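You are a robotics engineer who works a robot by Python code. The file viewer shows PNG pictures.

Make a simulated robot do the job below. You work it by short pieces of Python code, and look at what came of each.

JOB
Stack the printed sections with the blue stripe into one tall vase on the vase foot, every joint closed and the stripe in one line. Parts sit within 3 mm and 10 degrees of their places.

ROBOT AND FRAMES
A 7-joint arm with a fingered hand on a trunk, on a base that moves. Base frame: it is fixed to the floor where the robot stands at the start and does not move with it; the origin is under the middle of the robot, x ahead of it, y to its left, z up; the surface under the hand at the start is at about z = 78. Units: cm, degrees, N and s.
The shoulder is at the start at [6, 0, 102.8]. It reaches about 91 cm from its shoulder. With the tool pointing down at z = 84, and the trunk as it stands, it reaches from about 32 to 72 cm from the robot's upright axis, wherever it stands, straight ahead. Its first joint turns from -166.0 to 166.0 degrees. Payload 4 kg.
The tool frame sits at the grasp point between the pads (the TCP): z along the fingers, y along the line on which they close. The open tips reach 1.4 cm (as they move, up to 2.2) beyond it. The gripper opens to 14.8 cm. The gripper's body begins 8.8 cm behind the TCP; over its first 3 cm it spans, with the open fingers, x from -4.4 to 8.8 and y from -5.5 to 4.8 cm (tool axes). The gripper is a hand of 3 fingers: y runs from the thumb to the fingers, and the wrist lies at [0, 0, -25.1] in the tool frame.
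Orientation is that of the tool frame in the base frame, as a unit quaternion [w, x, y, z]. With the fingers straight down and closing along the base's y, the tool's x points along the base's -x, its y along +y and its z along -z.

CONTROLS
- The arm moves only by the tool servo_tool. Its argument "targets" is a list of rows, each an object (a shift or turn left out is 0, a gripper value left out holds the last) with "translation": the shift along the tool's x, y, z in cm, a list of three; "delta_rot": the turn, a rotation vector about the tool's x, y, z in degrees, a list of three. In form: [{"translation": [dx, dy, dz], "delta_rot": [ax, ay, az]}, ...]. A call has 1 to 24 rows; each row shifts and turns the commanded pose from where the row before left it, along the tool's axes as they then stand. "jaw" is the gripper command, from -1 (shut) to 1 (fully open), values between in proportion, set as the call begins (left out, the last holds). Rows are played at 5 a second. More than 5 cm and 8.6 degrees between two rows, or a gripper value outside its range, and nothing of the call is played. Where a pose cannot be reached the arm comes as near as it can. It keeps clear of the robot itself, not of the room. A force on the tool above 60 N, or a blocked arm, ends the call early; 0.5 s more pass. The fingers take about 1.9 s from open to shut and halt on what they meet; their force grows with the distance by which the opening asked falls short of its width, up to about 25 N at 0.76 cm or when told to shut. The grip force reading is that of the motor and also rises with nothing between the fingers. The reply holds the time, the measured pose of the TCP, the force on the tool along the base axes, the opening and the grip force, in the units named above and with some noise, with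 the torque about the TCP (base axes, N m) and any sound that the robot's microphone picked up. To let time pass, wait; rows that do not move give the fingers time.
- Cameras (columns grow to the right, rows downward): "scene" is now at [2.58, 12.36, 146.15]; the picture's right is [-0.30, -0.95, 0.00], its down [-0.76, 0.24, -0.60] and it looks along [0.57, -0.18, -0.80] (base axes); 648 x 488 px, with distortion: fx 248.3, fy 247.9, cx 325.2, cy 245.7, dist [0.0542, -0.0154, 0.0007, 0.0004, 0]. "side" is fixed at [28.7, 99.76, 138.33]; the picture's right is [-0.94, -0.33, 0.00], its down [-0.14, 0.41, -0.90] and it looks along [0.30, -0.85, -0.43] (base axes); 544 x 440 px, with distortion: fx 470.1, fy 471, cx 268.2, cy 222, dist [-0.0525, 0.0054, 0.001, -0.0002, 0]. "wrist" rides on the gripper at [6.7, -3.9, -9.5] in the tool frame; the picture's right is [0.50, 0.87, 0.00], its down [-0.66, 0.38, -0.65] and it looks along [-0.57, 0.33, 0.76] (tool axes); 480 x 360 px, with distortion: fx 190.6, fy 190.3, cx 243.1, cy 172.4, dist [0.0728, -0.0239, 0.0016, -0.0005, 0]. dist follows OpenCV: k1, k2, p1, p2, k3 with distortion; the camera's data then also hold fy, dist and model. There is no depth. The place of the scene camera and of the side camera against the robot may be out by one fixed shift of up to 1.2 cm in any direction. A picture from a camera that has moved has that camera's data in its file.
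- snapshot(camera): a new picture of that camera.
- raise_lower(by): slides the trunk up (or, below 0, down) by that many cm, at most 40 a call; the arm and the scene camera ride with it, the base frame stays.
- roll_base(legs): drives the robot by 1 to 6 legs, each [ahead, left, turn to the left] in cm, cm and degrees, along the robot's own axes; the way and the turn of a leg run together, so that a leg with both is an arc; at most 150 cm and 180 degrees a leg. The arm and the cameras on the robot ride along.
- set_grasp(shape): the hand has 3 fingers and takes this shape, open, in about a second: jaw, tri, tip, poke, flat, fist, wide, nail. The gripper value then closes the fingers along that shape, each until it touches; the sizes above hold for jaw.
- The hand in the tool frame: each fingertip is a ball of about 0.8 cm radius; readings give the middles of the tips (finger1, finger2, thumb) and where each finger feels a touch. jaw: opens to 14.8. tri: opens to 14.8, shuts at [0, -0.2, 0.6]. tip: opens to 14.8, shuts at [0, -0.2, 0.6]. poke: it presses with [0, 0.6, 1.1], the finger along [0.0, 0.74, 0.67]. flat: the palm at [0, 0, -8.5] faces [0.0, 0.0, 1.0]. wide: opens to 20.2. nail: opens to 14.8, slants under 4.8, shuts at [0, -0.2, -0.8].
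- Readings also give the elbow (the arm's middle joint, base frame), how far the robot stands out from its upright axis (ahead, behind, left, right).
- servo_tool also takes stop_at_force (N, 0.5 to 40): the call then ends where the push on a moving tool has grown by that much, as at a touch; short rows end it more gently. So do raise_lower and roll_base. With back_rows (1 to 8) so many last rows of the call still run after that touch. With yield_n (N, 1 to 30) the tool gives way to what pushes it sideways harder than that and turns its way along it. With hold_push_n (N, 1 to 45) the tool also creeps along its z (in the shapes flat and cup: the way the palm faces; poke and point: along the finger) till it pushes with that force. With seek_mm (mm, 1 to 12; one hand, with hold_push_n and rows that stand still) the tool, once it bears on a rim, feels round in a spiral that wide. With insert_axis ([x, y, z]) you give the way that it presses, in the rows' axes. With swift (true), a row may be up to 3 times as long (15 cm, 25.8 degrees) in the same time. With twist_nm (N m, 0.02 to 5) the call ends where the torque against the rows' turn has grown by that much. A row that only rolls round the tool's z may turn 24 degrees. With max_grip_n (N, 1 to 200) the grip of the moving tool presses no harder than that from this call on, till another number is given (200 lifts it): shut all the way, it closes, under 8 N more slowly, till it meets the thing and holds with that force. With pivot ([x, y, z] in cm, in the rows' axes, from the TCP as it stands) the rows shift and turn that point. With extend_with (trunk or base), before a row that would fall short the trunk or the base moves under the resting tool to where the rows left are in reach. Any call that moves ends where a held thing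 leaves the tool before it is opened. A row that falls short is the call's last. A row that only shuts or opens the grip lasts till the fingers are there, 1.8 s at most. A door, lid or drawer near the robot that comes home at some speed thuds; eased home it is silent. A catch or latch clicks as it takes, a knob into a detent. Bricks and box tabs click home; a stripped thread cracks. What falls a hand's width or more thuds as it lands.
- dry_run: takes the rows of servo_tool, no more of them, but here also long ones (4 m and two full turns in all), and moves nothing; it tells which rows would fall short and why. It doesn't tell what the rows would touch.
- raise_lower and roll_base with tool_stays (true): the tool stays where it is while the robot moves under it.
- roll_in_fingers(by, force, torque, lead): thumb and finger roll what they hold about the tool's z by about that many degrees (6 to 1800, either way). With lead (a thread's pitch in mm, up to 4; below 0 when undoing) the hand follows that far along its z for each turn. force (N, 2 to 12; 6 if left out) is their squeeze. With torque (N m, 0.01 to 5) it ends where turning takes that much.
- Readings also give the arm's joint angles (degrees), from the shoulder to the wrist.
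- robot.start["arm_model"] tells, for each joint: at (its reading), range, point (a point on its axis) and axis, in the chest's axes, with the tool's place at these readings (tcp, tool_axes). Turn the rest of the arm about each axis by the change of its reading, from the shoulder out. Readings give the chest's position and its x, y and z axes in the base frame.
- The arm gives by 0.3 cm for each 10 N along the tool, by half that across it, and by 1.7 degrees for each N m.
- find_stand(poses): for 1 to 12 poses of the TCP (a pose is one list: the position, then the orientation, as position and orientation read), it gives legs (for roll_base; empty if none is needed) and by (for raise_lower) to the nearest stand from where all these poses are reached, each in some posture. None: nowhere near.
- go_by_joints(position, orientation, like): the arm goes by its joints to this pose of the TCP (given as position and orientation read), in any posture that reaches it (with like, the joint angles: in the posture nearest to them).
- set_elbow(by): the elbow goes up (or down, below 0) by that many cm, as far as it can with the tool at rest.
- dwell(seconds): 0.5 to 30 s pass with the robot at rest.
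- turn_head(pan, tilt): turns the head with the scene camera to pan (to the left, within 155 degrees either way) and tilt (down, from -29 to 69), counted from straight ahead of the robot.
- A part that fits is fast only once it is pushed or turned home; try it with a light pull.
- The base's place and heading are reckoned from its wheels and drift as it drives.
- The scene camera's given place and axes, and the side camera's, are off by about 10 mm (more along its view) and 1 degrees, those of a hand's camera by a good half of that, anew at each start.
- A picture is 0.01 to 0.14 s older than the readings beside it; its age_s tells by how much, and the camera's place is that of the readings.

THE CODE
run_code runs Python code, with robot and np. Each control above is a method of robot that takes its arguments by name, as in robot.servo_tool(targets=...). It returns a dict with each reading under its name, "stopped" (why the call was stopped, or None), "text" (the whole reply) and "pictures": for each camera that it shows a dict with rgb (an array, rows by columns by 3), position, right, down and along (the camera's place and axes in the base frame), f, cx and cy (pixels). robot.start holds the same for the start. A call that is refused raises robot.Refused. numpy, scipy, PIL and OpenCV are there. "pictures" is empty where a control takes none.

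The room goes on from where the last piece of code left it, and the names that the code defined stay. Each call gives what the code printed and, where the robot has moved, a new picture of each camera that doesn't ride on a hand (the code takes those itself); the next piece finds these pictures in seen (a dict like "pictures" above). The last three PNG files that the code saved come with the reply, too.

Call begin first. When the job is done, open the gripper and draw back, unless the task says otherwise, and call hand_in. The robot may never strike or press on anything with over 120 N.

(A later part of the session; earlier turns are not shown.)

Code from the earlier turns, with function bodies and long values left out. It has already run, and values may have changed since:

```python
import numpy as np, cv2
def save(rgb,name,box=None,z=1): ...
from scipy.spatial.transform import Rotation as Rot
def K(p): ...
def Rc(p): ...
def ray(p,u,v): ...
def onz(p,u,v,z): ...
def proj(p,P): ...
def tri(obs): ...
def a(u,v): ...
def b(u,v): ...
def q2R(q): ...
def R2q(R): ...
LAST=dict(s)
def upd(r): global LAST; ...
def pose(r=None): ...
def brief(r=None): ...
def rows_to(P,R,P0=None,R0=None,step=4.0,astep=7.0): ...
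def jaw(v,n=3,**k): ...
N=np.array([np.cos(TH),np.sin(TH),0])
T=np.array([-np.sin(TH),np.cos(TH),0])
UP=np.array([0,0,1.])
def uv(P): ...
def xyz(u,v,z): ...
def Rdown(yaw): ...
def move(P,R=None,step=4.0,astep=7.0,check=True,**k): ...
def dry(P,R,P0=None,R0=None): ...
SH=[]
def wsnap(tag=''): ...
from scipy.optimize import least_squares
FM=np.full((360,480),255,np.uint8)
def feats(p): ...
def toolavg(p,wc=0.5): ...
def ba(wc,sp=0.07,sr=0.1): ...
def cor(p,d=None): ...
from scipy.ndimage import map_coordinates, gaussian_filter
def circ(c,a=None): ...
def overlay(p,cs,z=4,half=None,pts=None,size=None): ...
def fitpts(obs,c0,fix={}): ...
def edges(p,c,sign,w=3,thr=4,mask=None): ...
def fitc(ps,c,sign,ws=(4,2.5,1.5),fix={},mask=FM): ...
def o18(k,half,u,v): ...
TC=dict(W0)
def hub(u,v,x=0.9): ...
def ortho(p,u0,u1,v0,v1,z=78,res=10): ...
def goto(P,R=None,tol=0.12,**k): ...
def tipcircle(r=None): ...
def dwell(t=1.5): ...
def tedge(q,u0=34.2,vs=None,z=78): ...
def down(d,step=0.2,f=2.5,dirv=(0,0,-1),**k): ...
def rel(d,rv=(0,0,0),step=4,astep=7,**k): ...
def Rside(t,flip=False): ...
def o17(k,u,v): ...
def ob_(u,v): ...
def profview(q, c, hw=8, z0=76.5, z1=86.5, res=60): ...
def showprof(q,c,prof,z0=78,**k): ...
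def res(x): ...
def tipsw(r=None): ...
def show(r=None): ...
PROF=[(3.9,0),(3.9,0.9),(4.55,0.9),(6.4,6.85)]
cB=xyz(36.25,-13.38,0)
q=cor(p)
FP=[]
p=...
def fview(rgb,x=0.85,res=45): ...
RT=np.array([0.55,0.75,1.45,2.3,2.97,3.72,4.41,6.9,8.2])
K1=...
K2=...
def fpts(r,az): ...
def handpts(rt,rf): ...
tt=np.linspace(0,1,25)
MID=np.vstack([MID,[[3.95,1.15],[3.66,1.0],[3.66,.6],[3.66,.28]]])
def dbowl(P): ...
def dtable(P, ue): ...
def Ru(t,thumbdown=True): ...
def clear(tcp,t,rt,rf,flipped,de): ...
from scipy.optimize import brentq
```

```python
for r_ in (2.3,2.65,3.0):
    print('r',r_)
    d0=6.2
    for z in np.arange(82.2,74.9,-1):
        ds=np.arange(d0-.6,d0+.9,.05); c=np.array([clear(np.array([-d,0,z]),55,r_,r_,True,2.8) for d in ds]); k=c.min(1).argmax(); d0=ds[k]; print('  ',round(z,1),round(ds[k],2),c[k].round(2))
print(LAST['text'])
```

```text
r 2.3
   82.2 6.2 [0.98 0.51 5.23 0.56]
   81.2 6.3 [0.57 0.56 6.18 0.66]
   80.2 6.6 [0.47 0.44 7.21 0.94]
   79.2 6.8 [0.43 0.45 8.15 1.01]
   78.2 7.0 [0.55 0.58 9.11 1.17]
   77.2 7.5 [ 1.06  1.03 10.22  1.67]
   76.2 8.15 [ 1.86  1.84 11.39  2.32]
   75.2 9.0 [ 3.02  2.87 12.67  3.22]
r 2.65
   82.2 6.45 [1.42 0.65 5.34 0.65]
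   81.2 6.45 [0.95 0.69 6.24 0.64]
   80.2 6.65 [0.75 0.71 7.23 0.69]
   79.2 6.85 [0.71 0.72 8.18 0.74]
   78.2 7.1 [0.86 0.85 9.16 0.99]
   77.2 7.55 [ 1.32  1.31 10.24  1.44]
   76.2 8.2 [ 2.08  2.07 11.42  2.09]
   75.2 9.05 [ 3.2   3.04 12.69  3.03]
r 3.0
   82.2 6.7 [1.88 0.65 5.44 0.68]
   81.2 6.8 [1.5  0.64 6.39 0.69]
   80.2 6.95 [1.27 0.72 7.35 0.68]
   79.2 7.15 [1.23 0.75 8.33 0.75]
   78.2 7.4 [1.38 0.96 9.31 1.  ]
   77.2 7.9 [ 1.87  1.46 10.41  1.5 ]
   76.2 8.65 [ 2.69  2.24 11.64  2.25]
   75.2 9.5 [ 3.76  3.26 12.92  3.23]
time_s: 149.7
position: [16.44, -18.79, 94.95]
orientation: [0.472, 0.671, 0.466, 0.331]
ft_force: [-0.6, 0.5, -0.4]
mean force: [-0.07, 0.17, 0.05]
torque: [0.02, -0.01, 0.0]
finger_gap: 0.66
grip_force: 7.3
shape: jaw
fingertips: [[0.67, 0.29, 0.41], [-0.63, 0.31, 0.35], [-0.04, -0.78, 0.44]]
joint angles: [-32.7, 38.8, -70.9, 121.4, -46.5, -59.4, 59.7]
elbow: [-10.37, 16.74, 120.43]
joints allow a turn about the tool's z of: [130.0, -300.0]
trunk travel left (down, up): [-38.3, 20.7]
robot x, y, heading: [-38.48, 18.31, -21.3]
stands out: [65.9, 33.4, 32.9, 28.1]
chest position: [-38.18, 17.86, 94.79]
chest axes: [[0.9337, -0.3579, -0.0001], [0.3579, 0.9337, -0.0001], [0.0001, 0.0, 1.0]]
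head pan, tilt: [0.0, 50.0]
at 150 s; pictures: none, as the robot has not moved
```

```python
jaw(0.2)
r=upd(robot.raise_lower(by=8,tool_stays=True))
move(xyz(26,-12,97),Rside(-50),check=False); brief()
r=upd(robot.servo_tool(targets=[{'translation':[0,0,0],'delta_rot':[0,0,-15]}]*12)); brief()
Rp=Rside(57,True)
n2_=len(SH)
for P in [xyz(30,-12,94),xyz(33,-12.5,89),xyz(28,-17,90)]:
    move(P,Rp,check=False); brief(); wsnap('b2')
save(np.hstack([p['rgb'] for p in SH[n2_:]]),'a.png',None,1.3)
```

```text
{'stopped': None, 'time_s': 154.8, 'position': [20.16, -20.41, 96.88], 'orientation': [0.282, 0.773, 0.535, 0.192], 'ft_force': [-0.2, 1.1, 0.6], 'torque': [0.0, -0.01, -0.02], 'finger_gap': 8.9, 'grip_force': 0.0, 'joint angles': [-25.6, 47.1, -67.2, 94.2, -93.9, -50.8, 107.4]}
{'stopped': None, 'time_s': 157.7, 'position': [20.12, -20.36, 96.87], 'orientation': [0.19, -0.535, 0.774, -0.281], 'ft_force': [0.7, 0.1, -1.1], 'torque': [-0.01, 0.0, -0.03], 'finger_gap': 8.9, 'grip_force': 0.1, 'joint angles': [-22.8, 42.7, -60.6, 94.1, -99.4, -46.0, -71.4]}
{'stopped': None, 'time_s': 158.6, 'position': [23.77, -21.8, 94.33], 'orientation': [0.165, -0.545, 0.788, -0.234], 'ft_force': [-0.5, -0.4, 0.6], 'torque': [0.02, 0.02, -0.01], 'finger_gap': 8.9, 'grip_force': 0.2, 'joint angles': [-17.1, 52.9, -59.5, 77.8, -105.7, -53.1, -57.4]}
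{'stopped': None, 'time_s': 159.4, 'position': [26.62, -23.37, 88.98], 'orientation': [0.16, -0.547, 0.788, -0.233], 'ft_force': [-0.2, 0.3, 1.0], 'torque': [0.02, -0.03, 0.01], 'finger_gap': 8.9, 'grip_force': 0.0, 'joint angles': [-12.6, 61.0, -55.8, 69.9, -103.0, -50.7, -55.9]}
{'stopped': None, 'time_s': 160.3, 'position': [20.35, -25.64, 89.85], 'orientation': [0.162, -0.546, 0.787, -0.236], 'ft_force': [-0.9, -0.8, 1.0], 'torque': [0.01, -0.02, 0.0], 'finger_gap': 8.9, 'grip_force': 0.2, 'joint angles': [-11.1, 55.1, -56.4, 81.4, -99.7, -51.4, -68.6]}
at 160 s; pictures: scene, side, a.png
```

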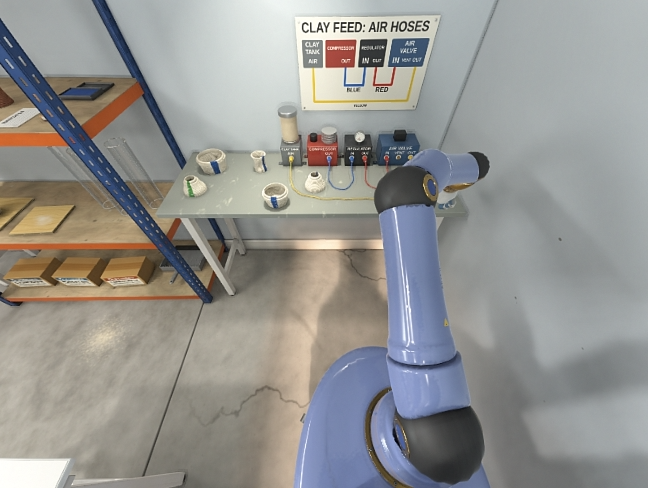

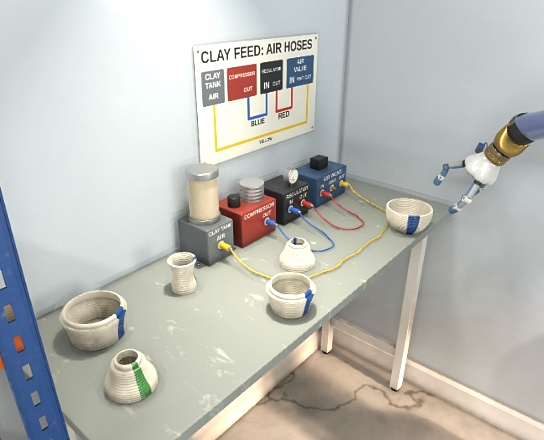

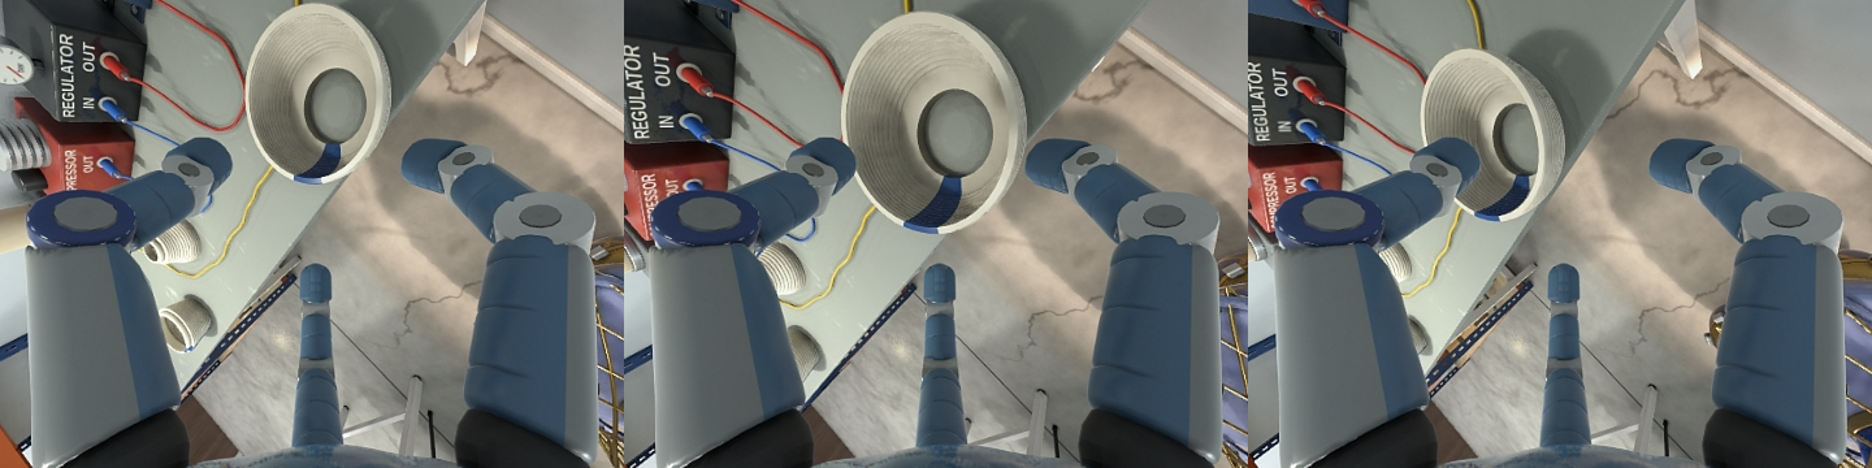

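```python
Q=[cor(p) for p in SH[n2_:]]
FM2=FM.copy(); cv2.fillPoly(FM2,[np.array([(60,160),(140,100),(180,105),(180,150),(100,200)],np.int32),np.array([(305,105),(370,105),(430,160),(370,200),(305,140)],np.int32)],0)
def o13(k,u,v): return (Q[k],(u-624*k)/1.3,v/1.3)
ob=[o13(0,u,v) for u,v in [(305,105),(365,105),(335,68),(335,143)]]+[o13(1,u,v) for u,v in [(918,133),(994,133),(955,89),(955,177)]]+[o13(2,u,v) for u,v in [(1495,140),(1520,104),(1525,175)]]
c,e=fitpts(ob,[*xyz(38.5,-13,79.2),3.38]);print(uv(c[:3]),c[3],e)
bh=fitc(Q,c,1,mask=FM2,ws=(3,2,1.5)); print(uv(bh[:3]))
bi=fitc(Q,[bh[0],bh[1],84.9,5.85],1,mask=FM2,ws=(2,1.5)); print(uv(bi[:3]))
print(uv(onz(*o13(0,478,5),78)),uv(onz(*o13(0,320,205),78)),uv(onz(*o13(1,1145,3),78)),uv(onz(*o13(1,930,260),78)),uv(onz(*o13(2,1640,45),78)))
save(np.hstack([overlay(q,[bh,bi],size=500) for q in Q]),'a.png')
```

```text
[ 38.04 -13.09  79.29] 3.2979587343766537 0.05405111431896037
[ 31.03 -25.62  79.5    3.35] 0.036 240
[ 38.06 -13.06  79.5 ]
[ 31.03 -25.61  85.03   5.79] 0.036 231
[ 38.06 -13.05  85.03]
[ 33.   -24.55  78.  ] [33.53 -3.06 78.  ] [ 33.27 -24.94  78.  ] [32.99 -0.36 78.  ] [ 33.51 -24.53  78.  ]
at 160 s; pictures: a.png
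```

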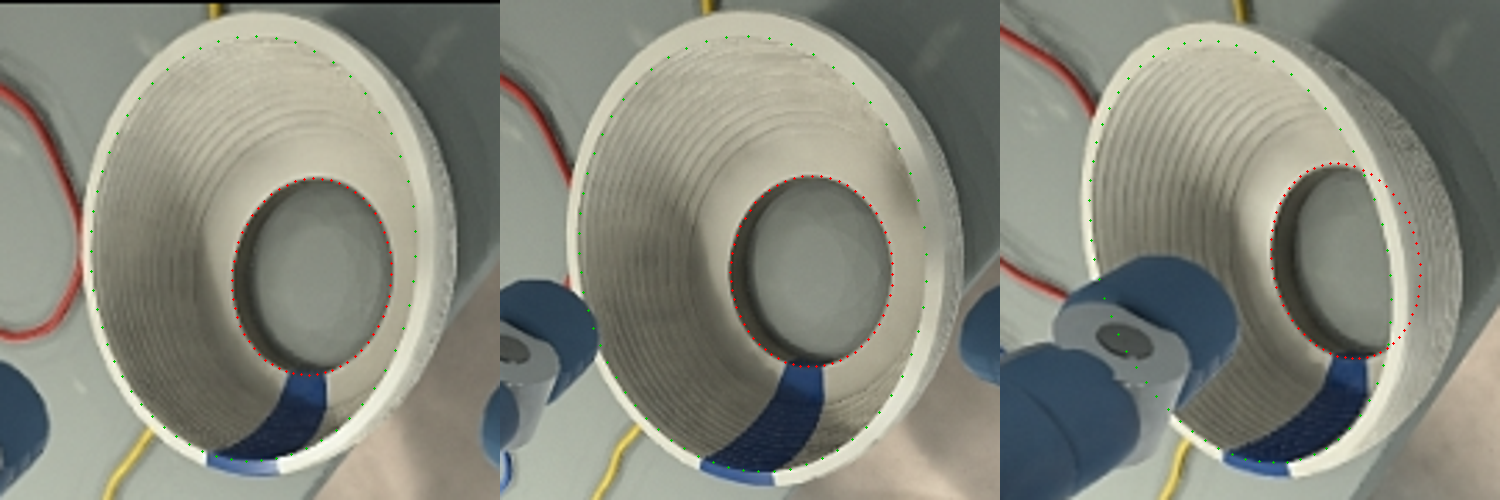

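```python
jaw(-0.3); Rp=Rside(60,True); ub,vb=38.06,-13.05
path=[(7.6,9.5),(7.0,7),(6.7,5),(6.35,3.15)]
for d,h in path: print(clear(np.array([-d,0,78+h]),-60,3.35,3.35,False,4.75).round(2))
move(xyz(ub-7.6,vb,90),Rp,check=False)
for d,h in path:
    r=goto(xyz(ub-d,vb,78.05+h),Rp,step=0.7,stop_at_force=3)
    if r['stopped']: break
show(); p=wsnap('b'); save(p['rgb'],'a.png',None,2)
```

```text
[ 2.32  3.33 11.75  8.27]
[1.34 1.74 9.3  5.79]
[1.3  1.46 7.38 3.98]
[1.68 1.56 5.56 2.48]
stop None | tcp [ 31.67 -13.    81.17] gap 4.99 grip 0.1 F [-0.1, 0.3, -0.3] T [0.03, 0.02, 0.0]
 tips [[30.37, -15.89, 79.77], [30.5, -10.0, 79.75], [34.9, -13.0, 82.34]] r [3.42, 3.46, 3.38]
at 168 s; pictures: scene, side, a.png
```

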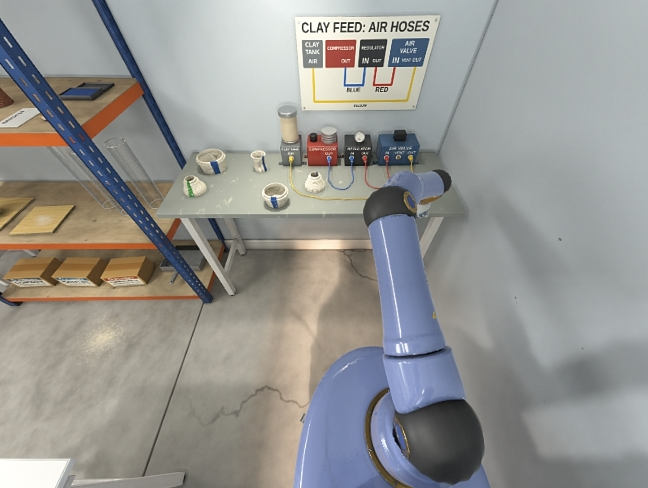

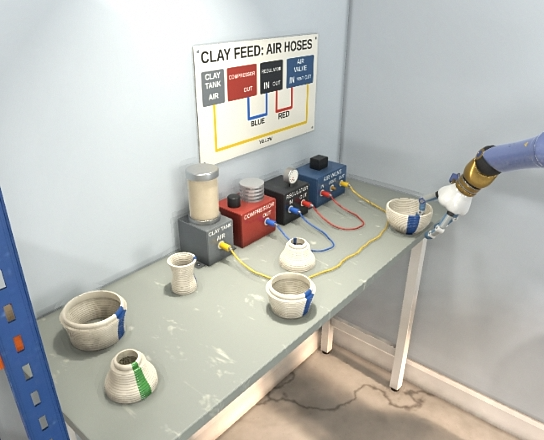

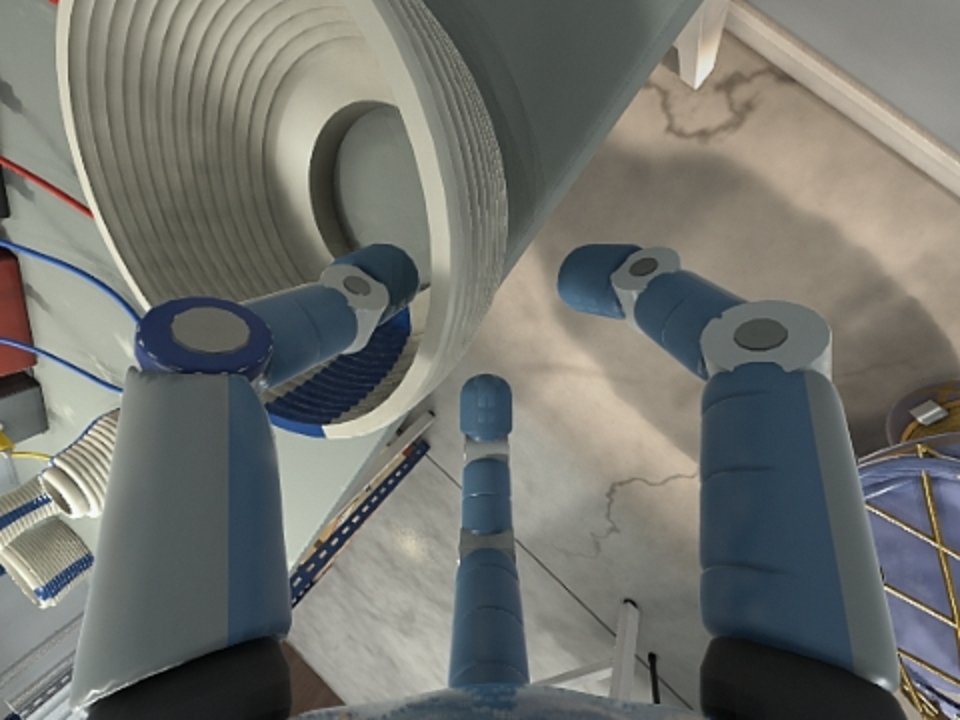

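```python
rel(0.2*N)
jaw(-1,n=4,max_grip_n=15); show(); print(LAST['fingertips'],LAST.get('touch'))
dwell(1.5); show(); print(LAST['fingertips'],LAST.get('touch'))
p=wsnap('pinch'); PIN0=p; save(p['rgb'],'a.png',None,2)
```

```text
stop None | tcp [ 31.83 -13.03  81.23] gap 0.55 grip 14.8 F [0.02, -0.07, 0.06] T [0.01, 0.0, -0.01]
 tips [[31.84, -13.46, 80.73], [31.74, -12.45, 80.75], [33.0, -12.98, 81.33]] r [0.48, 0.66, 1.06]
 touch [None, None, [32.59, -12.99, 81.23]]
[[0.42, 0.24, 0.44], [-0.58, 0.32, 0.37], [-0.06, -1.06, 0.5]] [None, None, [-0.05, -0.66, 0.38]]
F [0.48, -0.09, 0.01] [0.7, 0.1, 0.1] [0.01, 0.03, 0.01] [25.21, -23.4, 81.24]
stop None | tcp [ 31.83 -13.03  81.24] gap 0.56 grip 15.1 F [0.48, -0.09, 0.01] T [0.01, 0.03, 0.01]
 tips [[31.84, -13.46, 80.74], [31.74, -12.45, 80.76], [33.0, -12.98, 81.34]] r [0.48, 0.66, 1.06]
 touch [None, None, [32.52, -12.99, 81.23]]
[[0.42, 0.24, 0.44], [-0.58, 0.32, 0.37], [-0.06, -1.06, 0.5]] [None, None, [-0.05, -0.59, 0.35]]
at 173 s; pictures: scene, side, a.png
```

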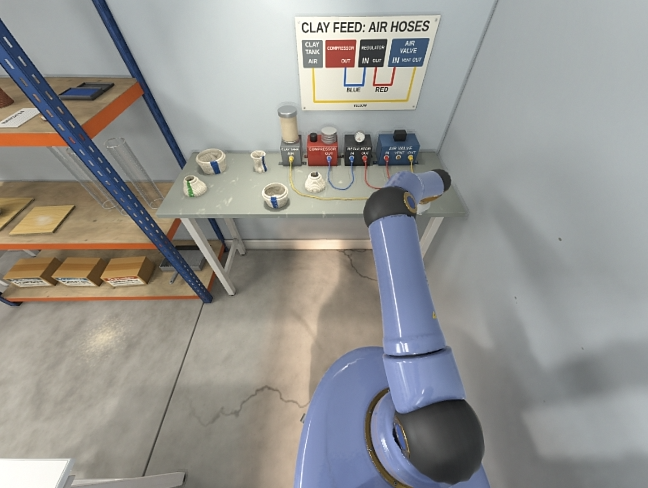

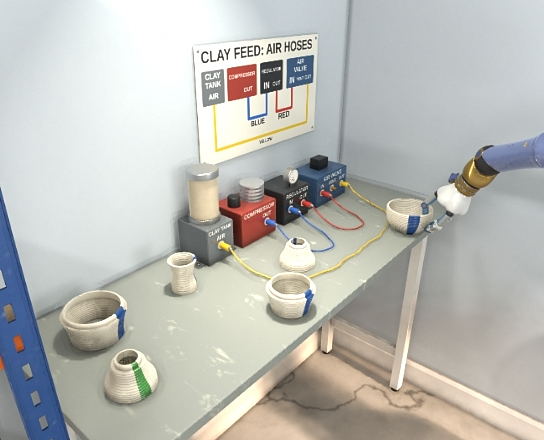

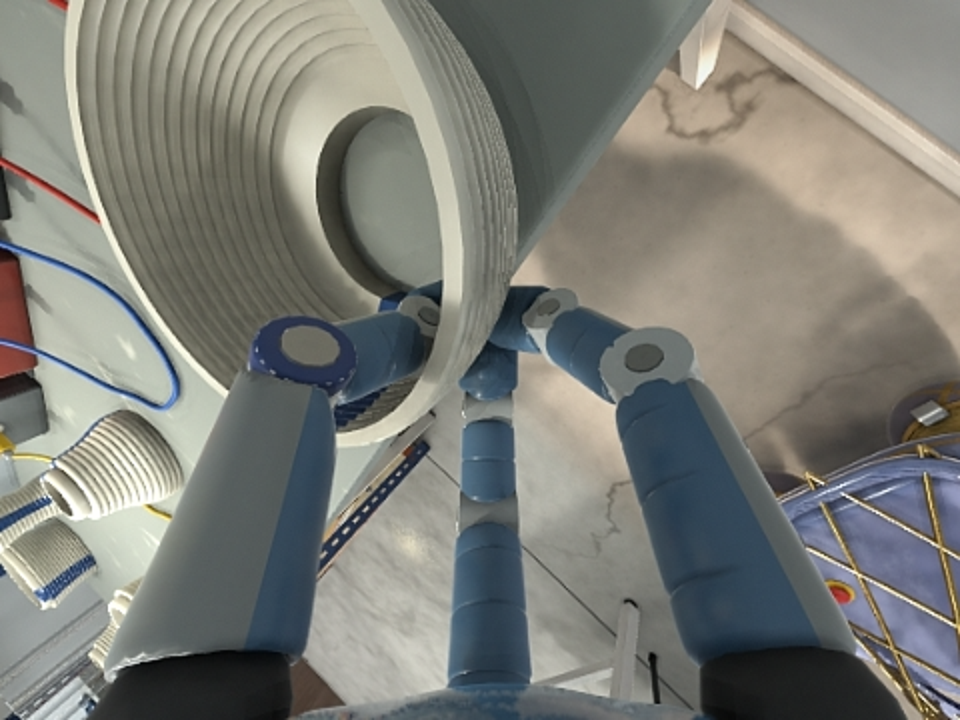

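```python
jaw(-1,n=3,max_grip_n=22); show()
rel(1.2*UP,step=0.3); dwell(1.5); show(); print(LAST['fingertips'],LAST.get('touch'))
p=wsnap('pinch'); save(np.hstack([PIN0['rgb'],p['rgb']]),'a.png',None,1.8)
```

```text
stop None | tcp [ 31.82 -13.04  81.23] gap 0.6 grip 22.1 F [0.34, -0.06, 0.17] T [0.03, 0.07, -0.01]
 tips [[31.73, -13.58, 80.71], [31.67, -12.53, 80.76], [32.99, -12.98, 81.33]] r [0.64, 0.63, 1.06]
 touch [None, None, [32.58, -13.02, 81.22]]
F [-0.09, -0.04, -1.98] [-1.3, -0.3, -1.6] [0.04, 0.15, 0.0] [25.32, -23.35, 82.44]
stop None | tcp [ 31.92 -12.95  82.44] gap 0.6 grip 21.8 F [-0.09, -0.04, -1.98] T [0.04, 0.15, 0.0]
 tips [[31.82, -13.49, 81.92], [31.76, -12.44, 81.97], [33.09, -12.9, 82.53]] r [0.64, 0.63, 1.06]
 touch [None, None, [32.65, -12.99, 82.37]]
[[0.54, 0.34, 0.41], [-0.51, 0.37, 0.33], [-0.06, -1.06, 0.5]] [None, None, [0.04, -0.6, 0.42]]
at 176 s; pictures: scene, side, a.png
```

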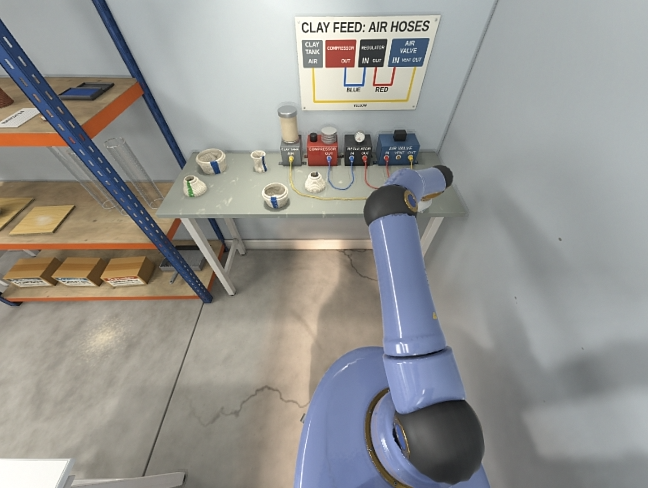

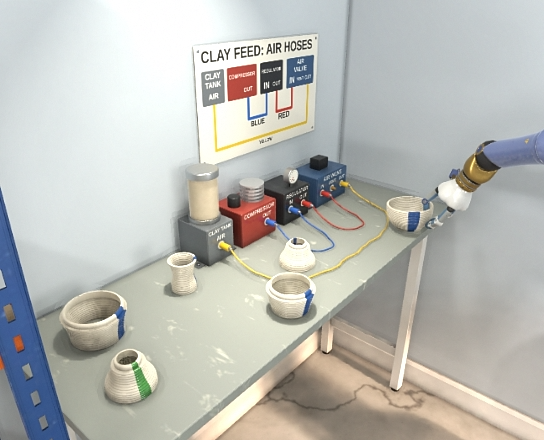

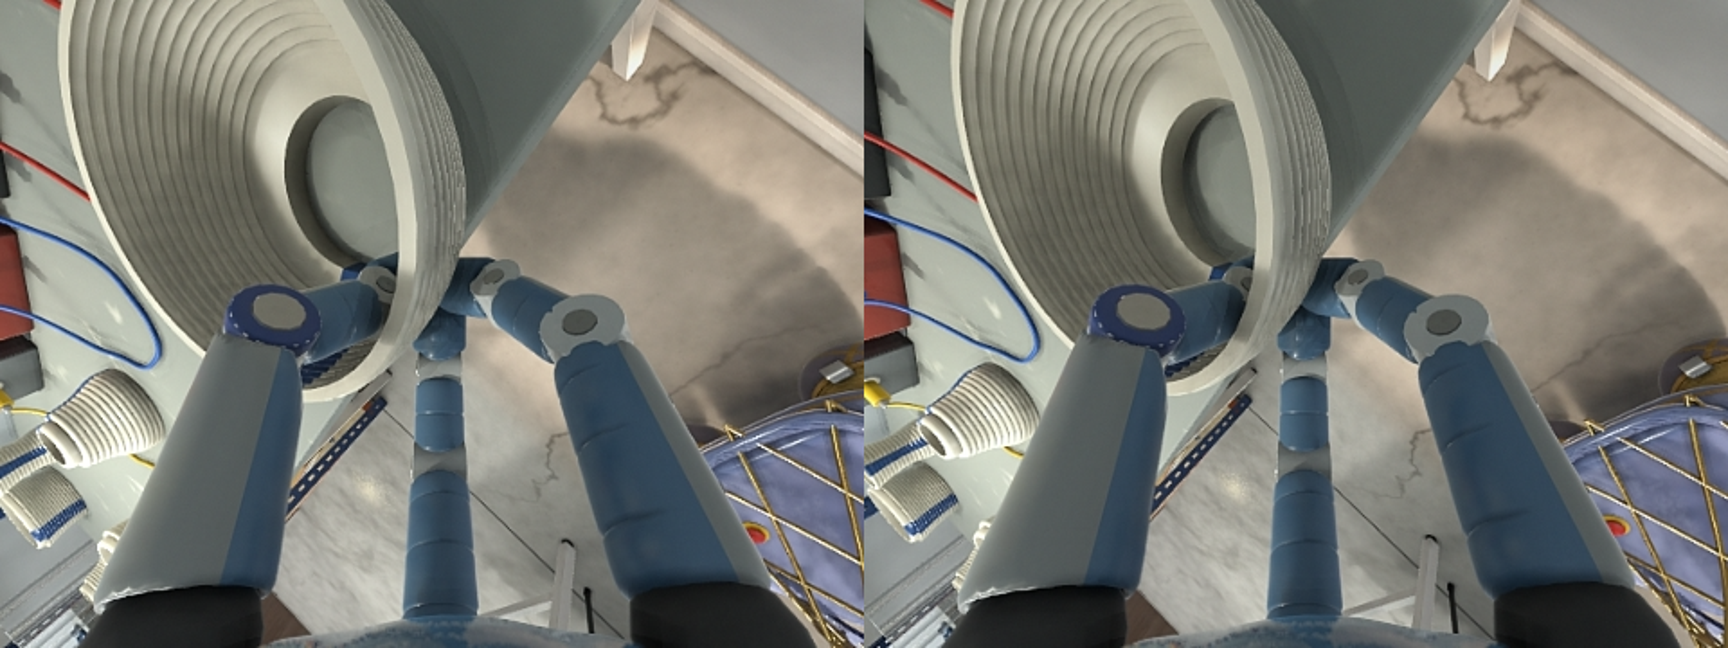

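```python
def cpts(x,r_,h,a):
    Rb=Rot.from_rotvec(np.radians([x[3],x[4],0])).as_matrix()@RB0
    return x[:3]+np.c_[r_*np.cos(a),r_*np.sin(a),np.full(len(a),h)]@Rb.T
P_,R_=PIN0['tool']; RB0=R_.T@np.c_[N,T,UP]; xb=np.r_[R_.T@(xyz(38.1,-13.05,78.1)-P_),0,0]
ARCS=[(3.35,1.35,np.r_[-75:100:4],1),(5.82,6.9,np.r_[-45:60:4],0),(5.82,6.9,np.r_[130:215:3],1),(6.42,6.75,np.r_[-45:60:4],0)]
def track(rgb,x0,ws=(5,3,2,1.5),arcs=None):
    g=gaussian_filter(rgb.astype(float).mean(2),0.7); x=np.array(x0,float)
    for w_ in ws:
        obs=[]
        for r_,h,ad,sg in (arcs or ARCS):
            a=np.radians(ad); q=proj(TC,cpts(x,r_,h,a)); tq=proj(TC,cpts(x,r_,h,a+.01))-q; n=np.c_[tq[:,1],-tq[:,0]]; n/=np.linalg.norm(n,axis=1,keepdims=True)
            n*=np.sign(((proj(TC,cpts(x,r_+.1,h,a))-q)*n).sum(1))[:,None]; t=np.arange(-w_,w_+.01,.1)
            for ai,qi,ni in zip(a,q,n):
                if not(4<qi[0]<475 and 4<qi[1]<355): continue
                f=lambda tt: map_coordinates(g,[qi[1]+tt*ni[1],qi[0]+tt*ni[0]],order=1)
                d=abs(f(t+.7)-f(t-.7))*np.exp(-(t/w_)**2/2); k=d.argmax()
                if d[k]>3: obs.append((r_,h,ai,qi+t[k]*ni,ni))
        Rr=np.array([o[0] for o in obs]);H=np.array([o[1] for o in obs]);A=np.array([o[2] for o in obs]);Qq=np.array([o[3] for o in obs]);Nn=np.array([o[4] for o in obs])
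        def res(x):
            Rb=Rot.from_rotvec(np.radians([x[3],x[4],0])).as_matrix()@RB0
            return ((proj(TC,x[:3]+np.c_[Rr*np.cos(A),Rr*np.sin(A),H]@Rb.T)-Qq)*Nn).sum(1)
        o=least_squares(res,x,loss='soft_l1',f_scale=.4); x=o.x
    return x,np.median(abs(o.fun))
def drawb(rgb,x,z=2):
    im=cv2.resize(rgb,None,fx=z,fy=z,interpolation=cv2.INTER_CUBIC)
    for r_,h,ad,sg in ARCS:
        for q in proj(TC,cpts(x,r_,h,np.radians(ad))): cv2.circle(im,(int((q[0]+.5)*z),int((q[1]+.5)*z)),1,(255,0,0),-1)
    return im
def bowlworld(x):
    P,R=pose(); Rb=R@Rot.from_rotvec(np.radians([x[3],x[4],0])).as_matrix()@RB0; ax=Rb[:,2]
    rim=P+cpts(x,6.45,6.9,np.radians(np.arange(0,360,5)))@R.T
    print('axis(u,v,z)',np.array([ax@N,ax@T,ax[2]]).round(3),'rim centre',uv(rim.mean(0)),'rim z',rim[:,2].min().round(2),rim[:,2].max().round(2))
x0,e=track(PIN0['rgb'],xb); print(xb.round(2),x0.round(2),e)
x1,e=track(p['rgb'],x0,ws=(8,5,3,2,1.5)); print(x1.round(2),e)
dwell(6); p2=wsnap('pinch'); x2,e=track(p2['rgb'],x1); print(x2.round(2),e); bowlworld(x2)
save(np.hstack([drawb(PIN0['rgb'],x0),drawb(p2['rgb'],x2)]),'a.png')
```

```text
[-0.02 -3.86  5.86  0.    0.  ] [-0.04 -3.62  5.79 -0.09  0.47] 0.13432542683838966
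[ 0.01 -3.27  5.99 -3.96  0.18] 0.13390529279621854
F [0.09, 0.07, -2.17] [0.3, 0.2, -1.9] [0.04, 0.13, -0.03] [25.32, -23.35, 82.43]
[ 0.   -3.27  6.01 -3.91  0.31] 0.13639642074134506
axis(u,v,z) [0.071 0.004 0.997] rim centre [ 38.23 -12.98  85.73] rim z 85.27 86.18
at 182 s; pictures: scene, side, a.png
```

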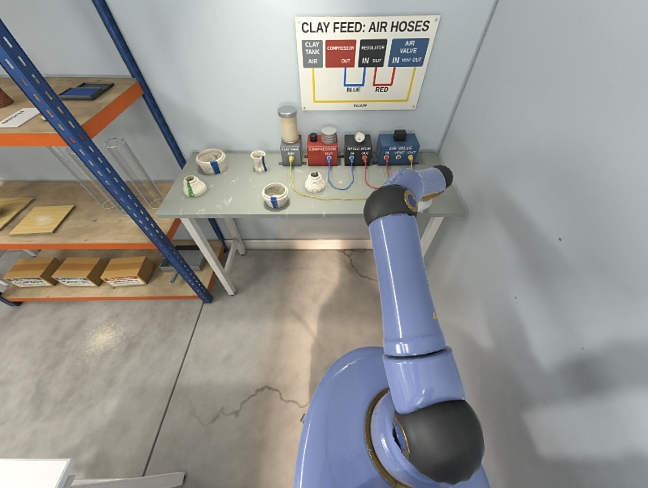

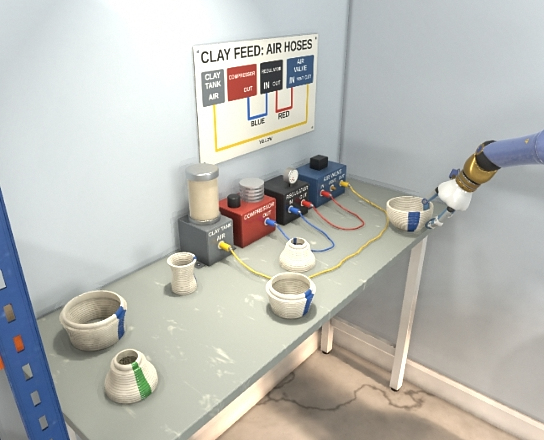

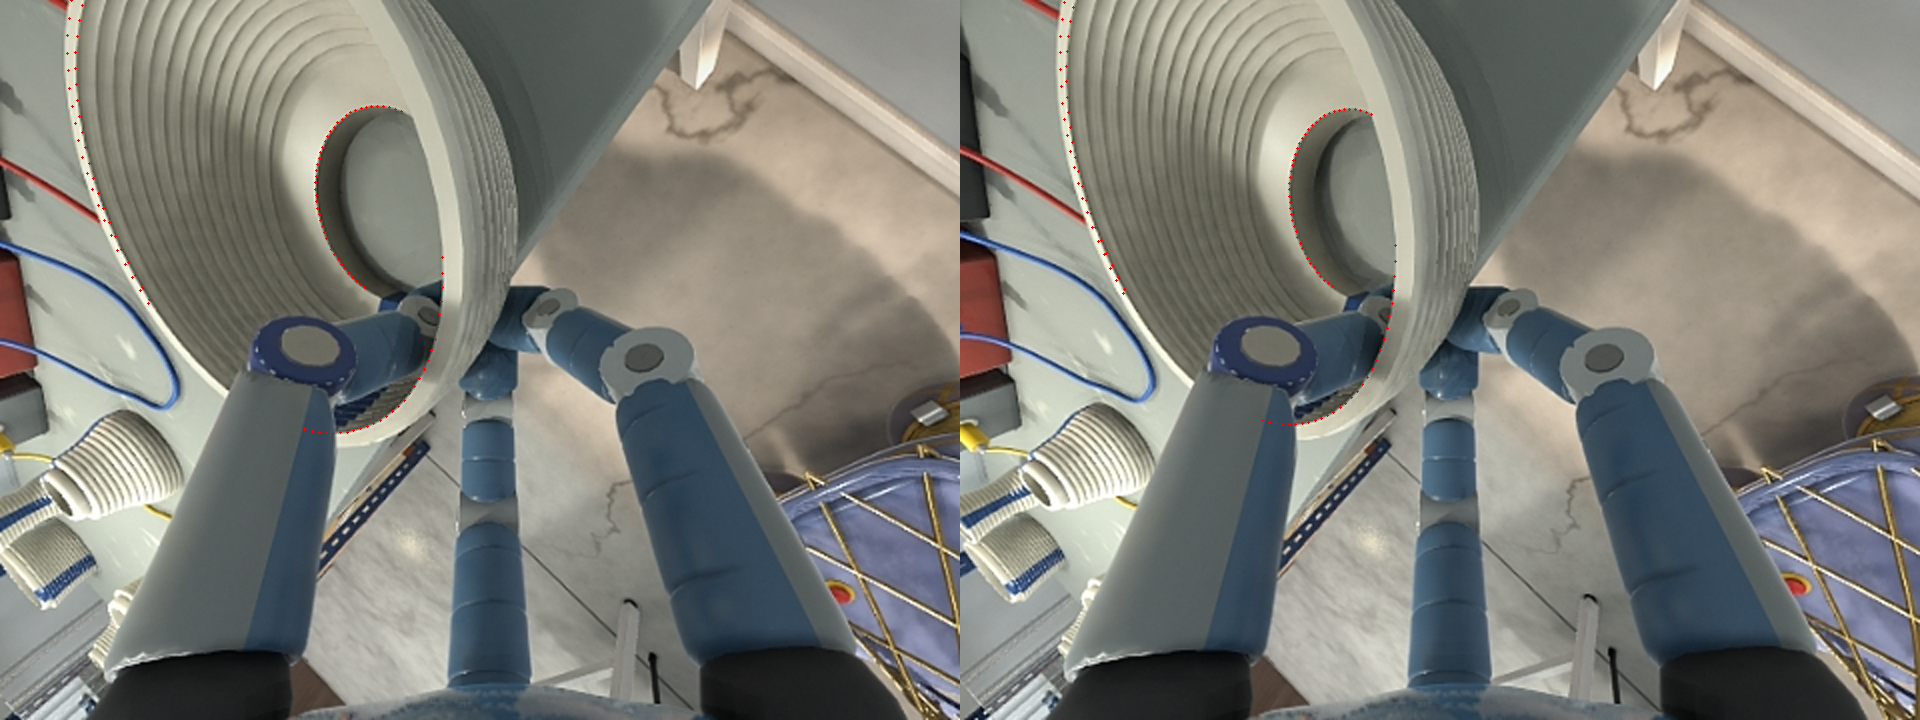

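```python
XB=x2
def chk(name=None):
    global XB
    p=wsnap('pinch'); XB,e=track(p['rgb'],XB,ws=(8,5,3,2,1.5)); print('in hand',XB.round(2),round(e,2)); bowlworld(XB); return drawb(p['rgb'],XB)
move(xyz(34,-13,85),Rp,step=1,check=False)
r=upd(robot.roll_base(legs=[[15,0,0]],tool_stays=True)); brief(); print(r['robot x, y, heading'],r['stands out'])
Rv=Rside(90,True)
dry(xyz(41,-12,88),Rv)
r=move(xyz(41,-12,88),Rv,step=1,astep=3); show(); print(r['joint angles'],r['joints allow a turn about the tool\'s z of'] if "joints allow a turn about the tool's z of" in r else '')
save(chk(),'a.png')
```

```text
{'stopped': None, 'time_s': 187.0, 'position': [27.21, -24.38, 85.21], 'orientation': [0.148, -0.551, 0.793, -0.213], 'ft_force': [0.3, -0.1, -2.1], 'torque': [0.04, 0.16, -0.01], 'finger_gap': 0.6, 'grip_force': 21.8, 'joint angles': [-20.0, 47.7, -55.7, 106.0, -92.9, -44.2, -84.6]}
[-24.22, 12.49, -20.6] [64.4, 32.0, 32.9, 28.1]
every row is in reach
fingertips at the last pose, as now bent (base frame): [[33.7, -26.0, 87.5], [33.9, -25.0, 87.5], [35.2, -26.0, 87.4]]
stop None | tcp [ 40.77 -12.03  87.91] gap 0.6 grip 22.0 F [-1.1, -1.0, -1.9] T [0.04, 0.11, 0.01]
 tips [[40.43, -12.57, 87.5], [40.4, -11.52, 87.58], [41.83, -11.97, 87.42]] r [0.64, 0.63, 1.06]
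 touch [None, None, [41.37, -11.98, 87.51]]
[-4.8, 70.2, -61.4, 41.7, -124.2, -86.8, -31.4] [200.0, -150.0]
in hand [ 0.   -3.26  6.03 -4.29  0.16] 0.22
axis(u,v,z) [0.558 0.002 0.83 ] rim centre [ 47.92 -12.03  87.64] rim z 84.04 91.23
at 190 s; pictures: scene, side, a.png
```

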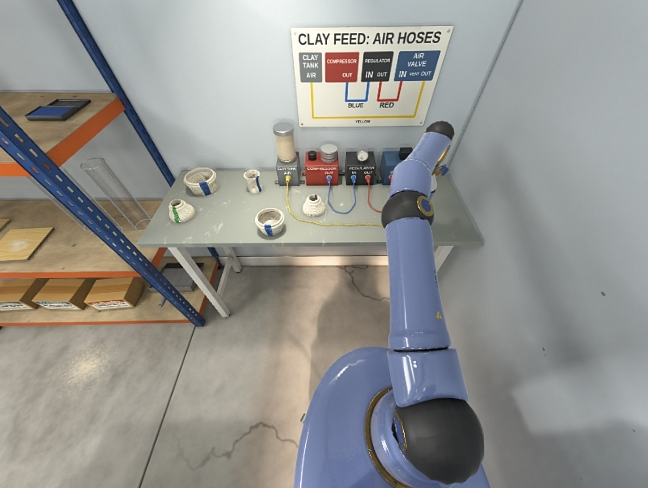

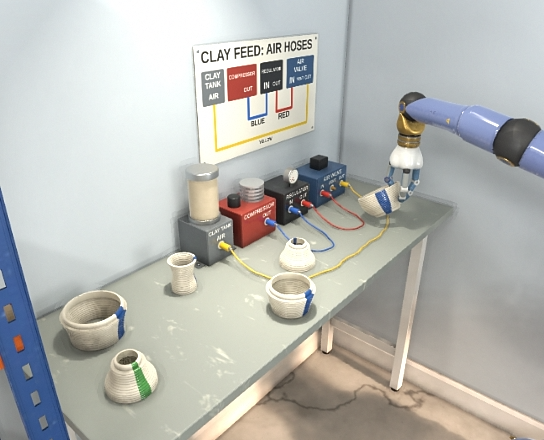

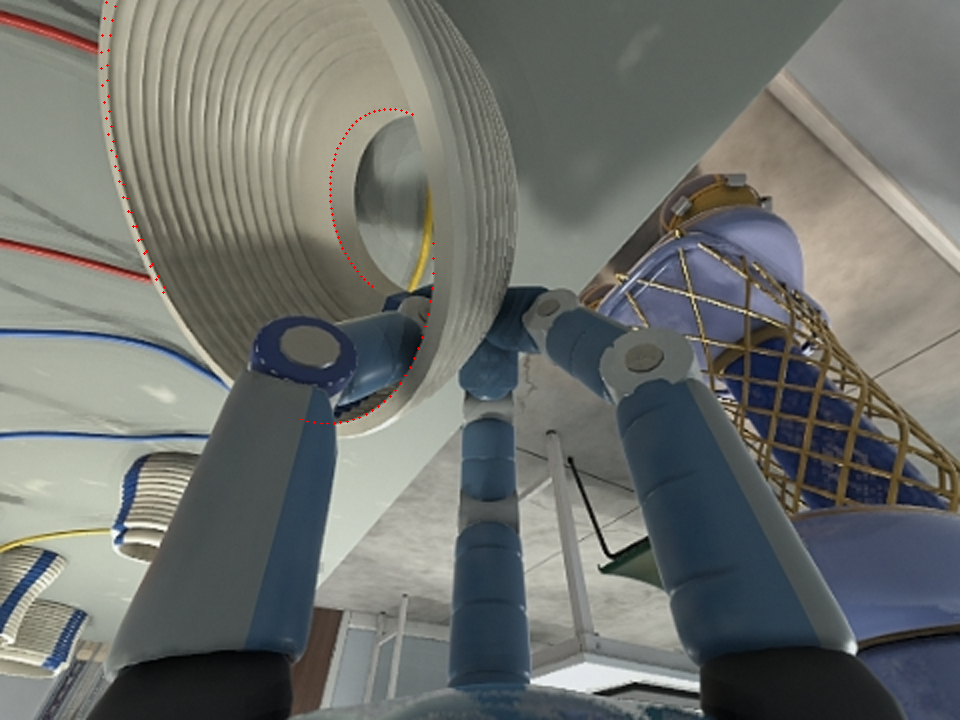

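```python
r=upd(robot.servo_tool(targets=[{'translation':[0,0,0],'delta_rot':[0,0,7.5]}]*24)); brief(); i1=chk()
def bowlpts(x):
    a=np.radians(np.arange(0,360,10)); return np.vstack([cpts(x,r_,h,a) for r_,h in [(3.95,0),(4.55,.9),(5.5,2.3),(6.2,3.8),(6.5,5.5),(6.45,6.9)]])
def clr(u,z,t,ue=33.3):
    H,Rr,_=handpts(1.06,.65); R=Ru(t); tcp=np.array([u,0,z])
    return round(float((dtable(tcp+H@R.T,ue)-Rr).min()),1),round(float(dtable(tcp+bowlpts(XB)@R.T,ue).min()),1)
PATH=[(41,88,-90),(41,91,-70),(41,92.5,-50),(40,93,-30),(38,93,-10),(36,92,10),(33,89.5,30),(30.5,87,45),(29.8,85.5,55)]
for w_ in PATH: print(w_,clr(*w_))
for u,z,t in PATH[1:4]:
    r=move(xyz(u,-12.5,z),Rside(t),step=1,astep=3.5); brief()
    if r['stopped']: break
save(np.hstack([i1,chk()]),'a.png')
```

```text
{'stopped': None, 'time_s': 195.3, 'position': [33.99, -25.61, 87.96], 'orientation': [0.0, 0.823, 0.569, -0.001], 'ft_force': [0.9, 0.2, -2.9], 'torque': [-0.03, -0.1, -0.02], 'finger_gap': 0.6, 'grip_force': 21.5, 'joint angles': [-6.2, 74.9, -74.9, 40.4, -111.3, -91.9, 147.1]}
in hand [-0.04 -3.31  6.15 -4.59 -1.68] 0.58
axis(u,v,z) [-0.567  0.029  0.823] rim centre [ 33.6  -11.86  87.49] rim z 83.83 91.15
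(41, 88, -90) (8.6, 1.6)
(41, 91, -70) (11.3, 2.9)
(41, 92.5, -50) (12.6, 2.7)
(40, 93, -30) (12.2, 2.1)
(38, 93, -10) (10.4, 1.9)
(36, 92, 10) (8.0, 2.4)
(33, 89.5, 30) (4.9, 2.7)
(30.5, 87, 45) (3.0, 3.1)
(29.8, 85.5, 55) (1.8, 3.6)
{'stopped': None, 'time_s': 196.9, 'position': [34.19, -26.2, 90.94], 'orientation': [0.145, 0.81, 0.56, 0.099], 'ft_force': [-0.9, 0.2, -3.0], 'torque': [-0.01, -0.05, 0.01], 'finger_gap': 0.6, 'grip_force': 21.9, 'joint angles': [-20.4, 64.9, -75.6, 74.7, -102.0, -71.3, 126.5]}
{'stopped': None, 'time_s': 198.6, 'position': [33.89, -26.12, 92.53], 'orientation': [0.282, 0.772, 0.535, 0.196], 'ft_force': [-0.2, 0.2, -2.7], 'torque': [0.02, -0.08, -0.03], 'finger_gap': 0.6, 'grip_force': 22.0, 'joint angles': [-26.9, 56.6, -72.1, 97.1, -80.9, -56.3, 101.0]}
{'stopped': None, 'time_s': 200.3, 'position': [32.95, -25.8, 92.96], 'orientation': [0.408, 0.714, 0.494, 0.283], 'ft_force': [0.4, 1.0, -1.7], 'torque': [-0.02, 0.02, 0.0], 'finger_gap': 0.55, 'grip_force': 22.3, 'joint angles': [-28.6, 56.1, -68.2, 113.2, -47.1, -60.2, 70.6]}
in hand [-0.01 -3.23  6.1  -4.87 -8.09] 0.49
axis(u,v,z) [-0.989  0.121 -0.081] rim centre [ 36.71 -11.73  86.52] rim z 80.09 92.95
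at 200 s; pictures: scene, side, a.png
```

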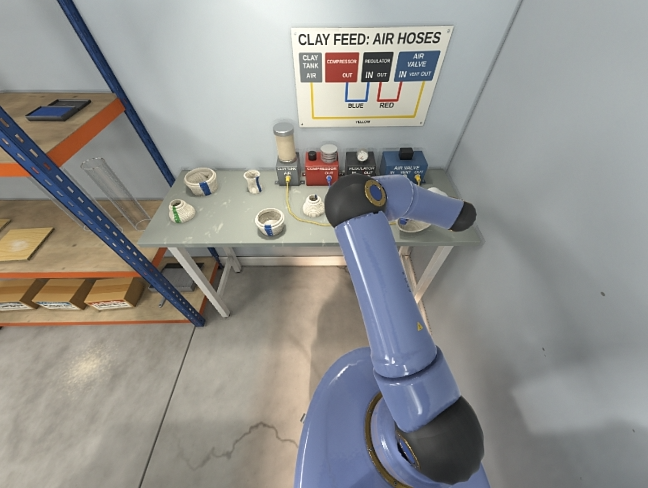

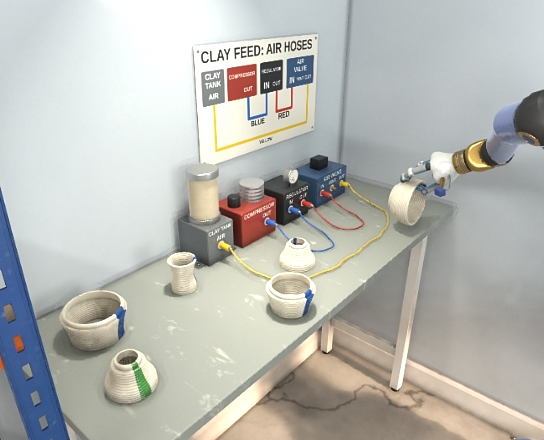

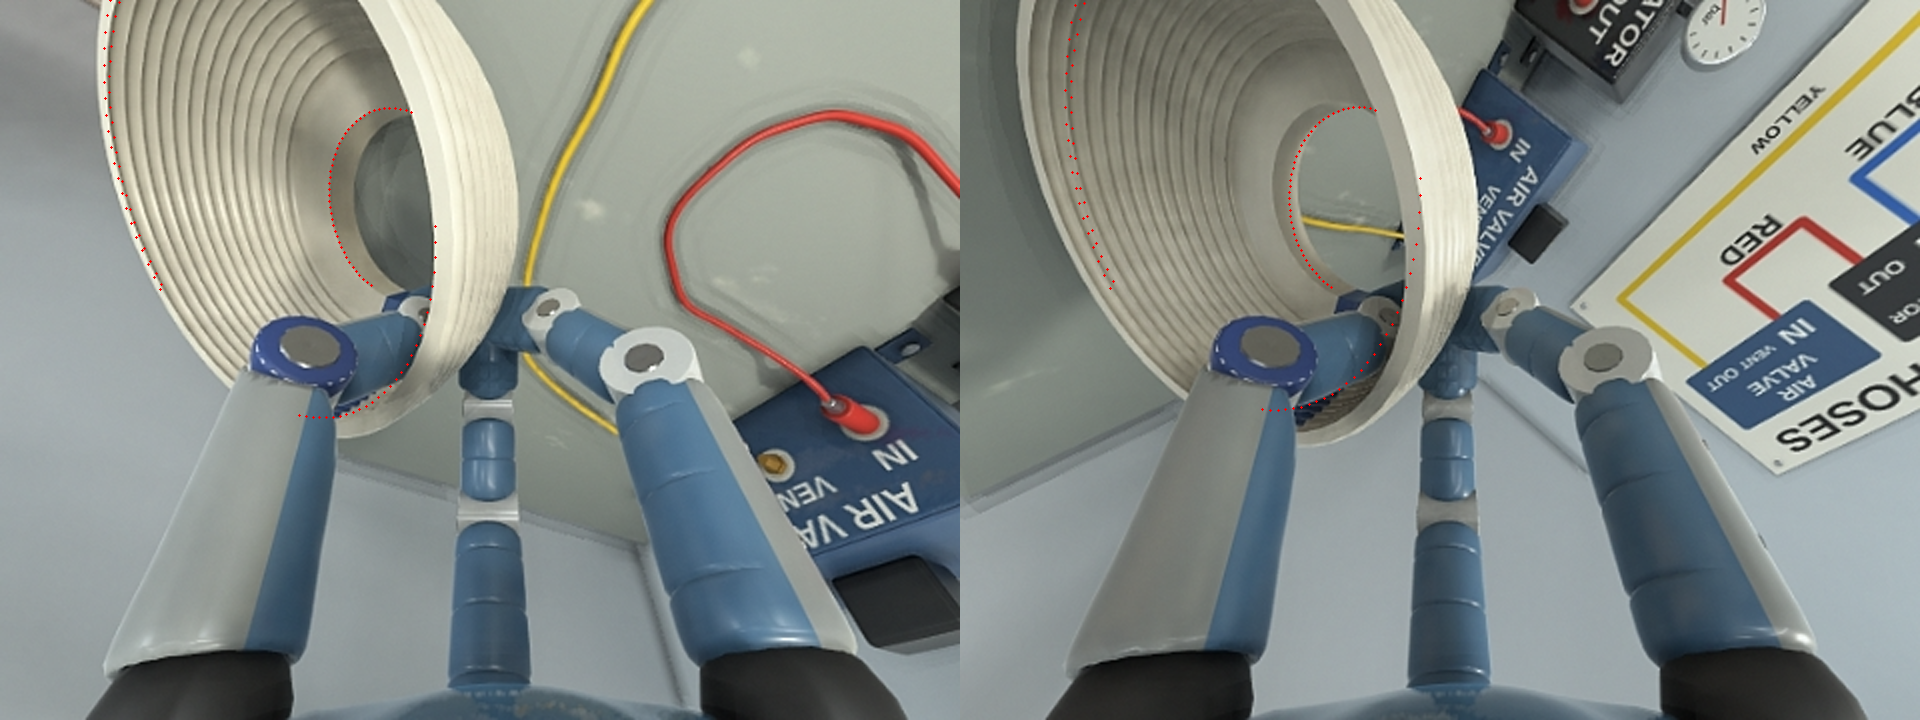

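```python
PV=np.array([0,-0.35,0.45])
def xfrom(ax,ay=0):
    return np.r_[PV+Rot.from_rotvec(np.radians([ax,ay,0])).as_matrix()@(x0[:3]-PV),ax+x0[3],ay+x0[4]]
ARCS=[(3.35,1.35,np.r_[-75:100:4],1),(5.82,6.9,np.r_[-45:60:4],0),(5.82,6.9,np.r_[135:275:3],1),(6.42,6.75,np.r_[-45:60:3],0)]
def gtrack(rgb):
    g=gaussian_filter(rgb.astype(float).mean(2),0.9); gy,gx=np.gradient(g); best=[]
    for ax in np.arange(-12,25,.5):
        for ay in np.arange(-6,6.1,1.5):
            x=xfrom(ax,ay); s_=0
            for r_,h,ad,sg in ARCS:
                a=np.radians(ad); q=proj(TC,cpts(x,r_,h,a)); tq=proj(TC,cpts(x,r_,h,a+.01))-q; n=np.c_[tq[:,1],-tq[:,0]]; n/=np.linalg.norm(n,axis=1,keepdims=True)
                s_+=np.minimum(abs(map_coordinates(gx,q.T[::-1],order=1)*n[:,0]+map_coordinates(gy,q.T[::-1],order=1)*n[:,1]),12).sum()
            best.append((s_,ax,ay))
    s_,ax,ay=max(best); return track(rgb,xfrom(ax,ay),ws=(2.5,2,1.5))
def chk():
    global XB
    p=wsnap('pinch'); XB,e=gtrack(p['rgb']); print('in hand',XB.round(2),round(e,2)); bowlworld(XB); return drawb(p['rgb'],XB)
i1=chk()
r=upd(robot.roll_base(legs=[[-14,0,0]],tool_stays=True)); brief(); print(r['robot x, y, heading'],r['stands out'],uv(pose()[0]))
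r=upd(robot.raise_lower(by=-16,tool_stays=True)); brief(); print(uv(pose()[0]),uv(r['elbow']))
save(np.hstack([i1,chk()]),'a.png')
for w_ in PATH[3:]: print(w_,clr(*w_))
rows=[];P,R=pose()
for u,z,t in PATH[4:]+[(29.8,81.8,58)]:
    rows+=rows_to(xyz(u,-12.5,z),Rside(t),P,R,step=10,astep=10); P,R=xyz(u,-12.5,z),Rside(t)
print(robot.dry_run(targets=rows)['text'])
```

```text
in hand [ 0.02 -3.73  5.7   0.4  -0.48] 0.21
axis(u,v,z) [-1.     0.01   0.015] rim centre [ 36.05 -12.47  86.96] rim z 80.51 93.41
{'stopped': None, 'time_s': 203.8, 'position': [33.14, -25.76, 92.83], 'orientation': [0.41, 0.712, 0.494, 0.286], 'ft_force': [0.0, -0.6, -1.7], 'torque': [-0.01, 0.0, 0.0], 'finger_gap': 0.55, 'grip_force': 22.3, 'joint angles': [-17.0, 65.6, -60.9, 78.8, -54.0, -45.7, 89.8]}
[-37.15, 17.5, -21.0] [82.9, 32.8, 32.9, 28.1] [ 40.08 -12.45  92.83]
{'stopped': None, 'time_s': 206.6, 'position': [33.11, -25.65, 93.04], 'orientation': [0.409, 0.712, 0.494, 0.286], 'ft_force': [0.2, 0.1, -0.7], 'torque': [-0.04, 0.02, -0.03], 'finger_gap': 0.55, 'grip_force': 21.8, 'joint angles': [-17.1, 54.9, -69.2, 68.6, -77.4, -49.4, 113.9]}
[ 40.02 -12.36  93.04] [ -6.96   8.22 104.94]
in hand [ 0.04 -3.81  5.64  1.26 -0.62] 0.2
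axis(u,v,z) [-1.     0.008  0.024] rim centre [ 36.09 -12.23  87.08] rim z 80.63 93.52
(40, 93, -30) (12.2, 2.5)
(38, 93, -10) (10.4, 1.9)
(36, 92, 10) (8.0, 1.9)
(33, 89.5, 30) (4.9, 1.8)
(30.5, 87, 45) (3.0, 1.9)
(29.8, 85.5, 55) (1.8, 2.4)
every row is in reach
fingertips at the last pose, as now bent (base frame): [[23.6, -21.8, 82.1], [23.3, -22.7, 82.1], [24.6, -22.7, 81.5]]
at 207 s; pictures: scene, side, a.png
```

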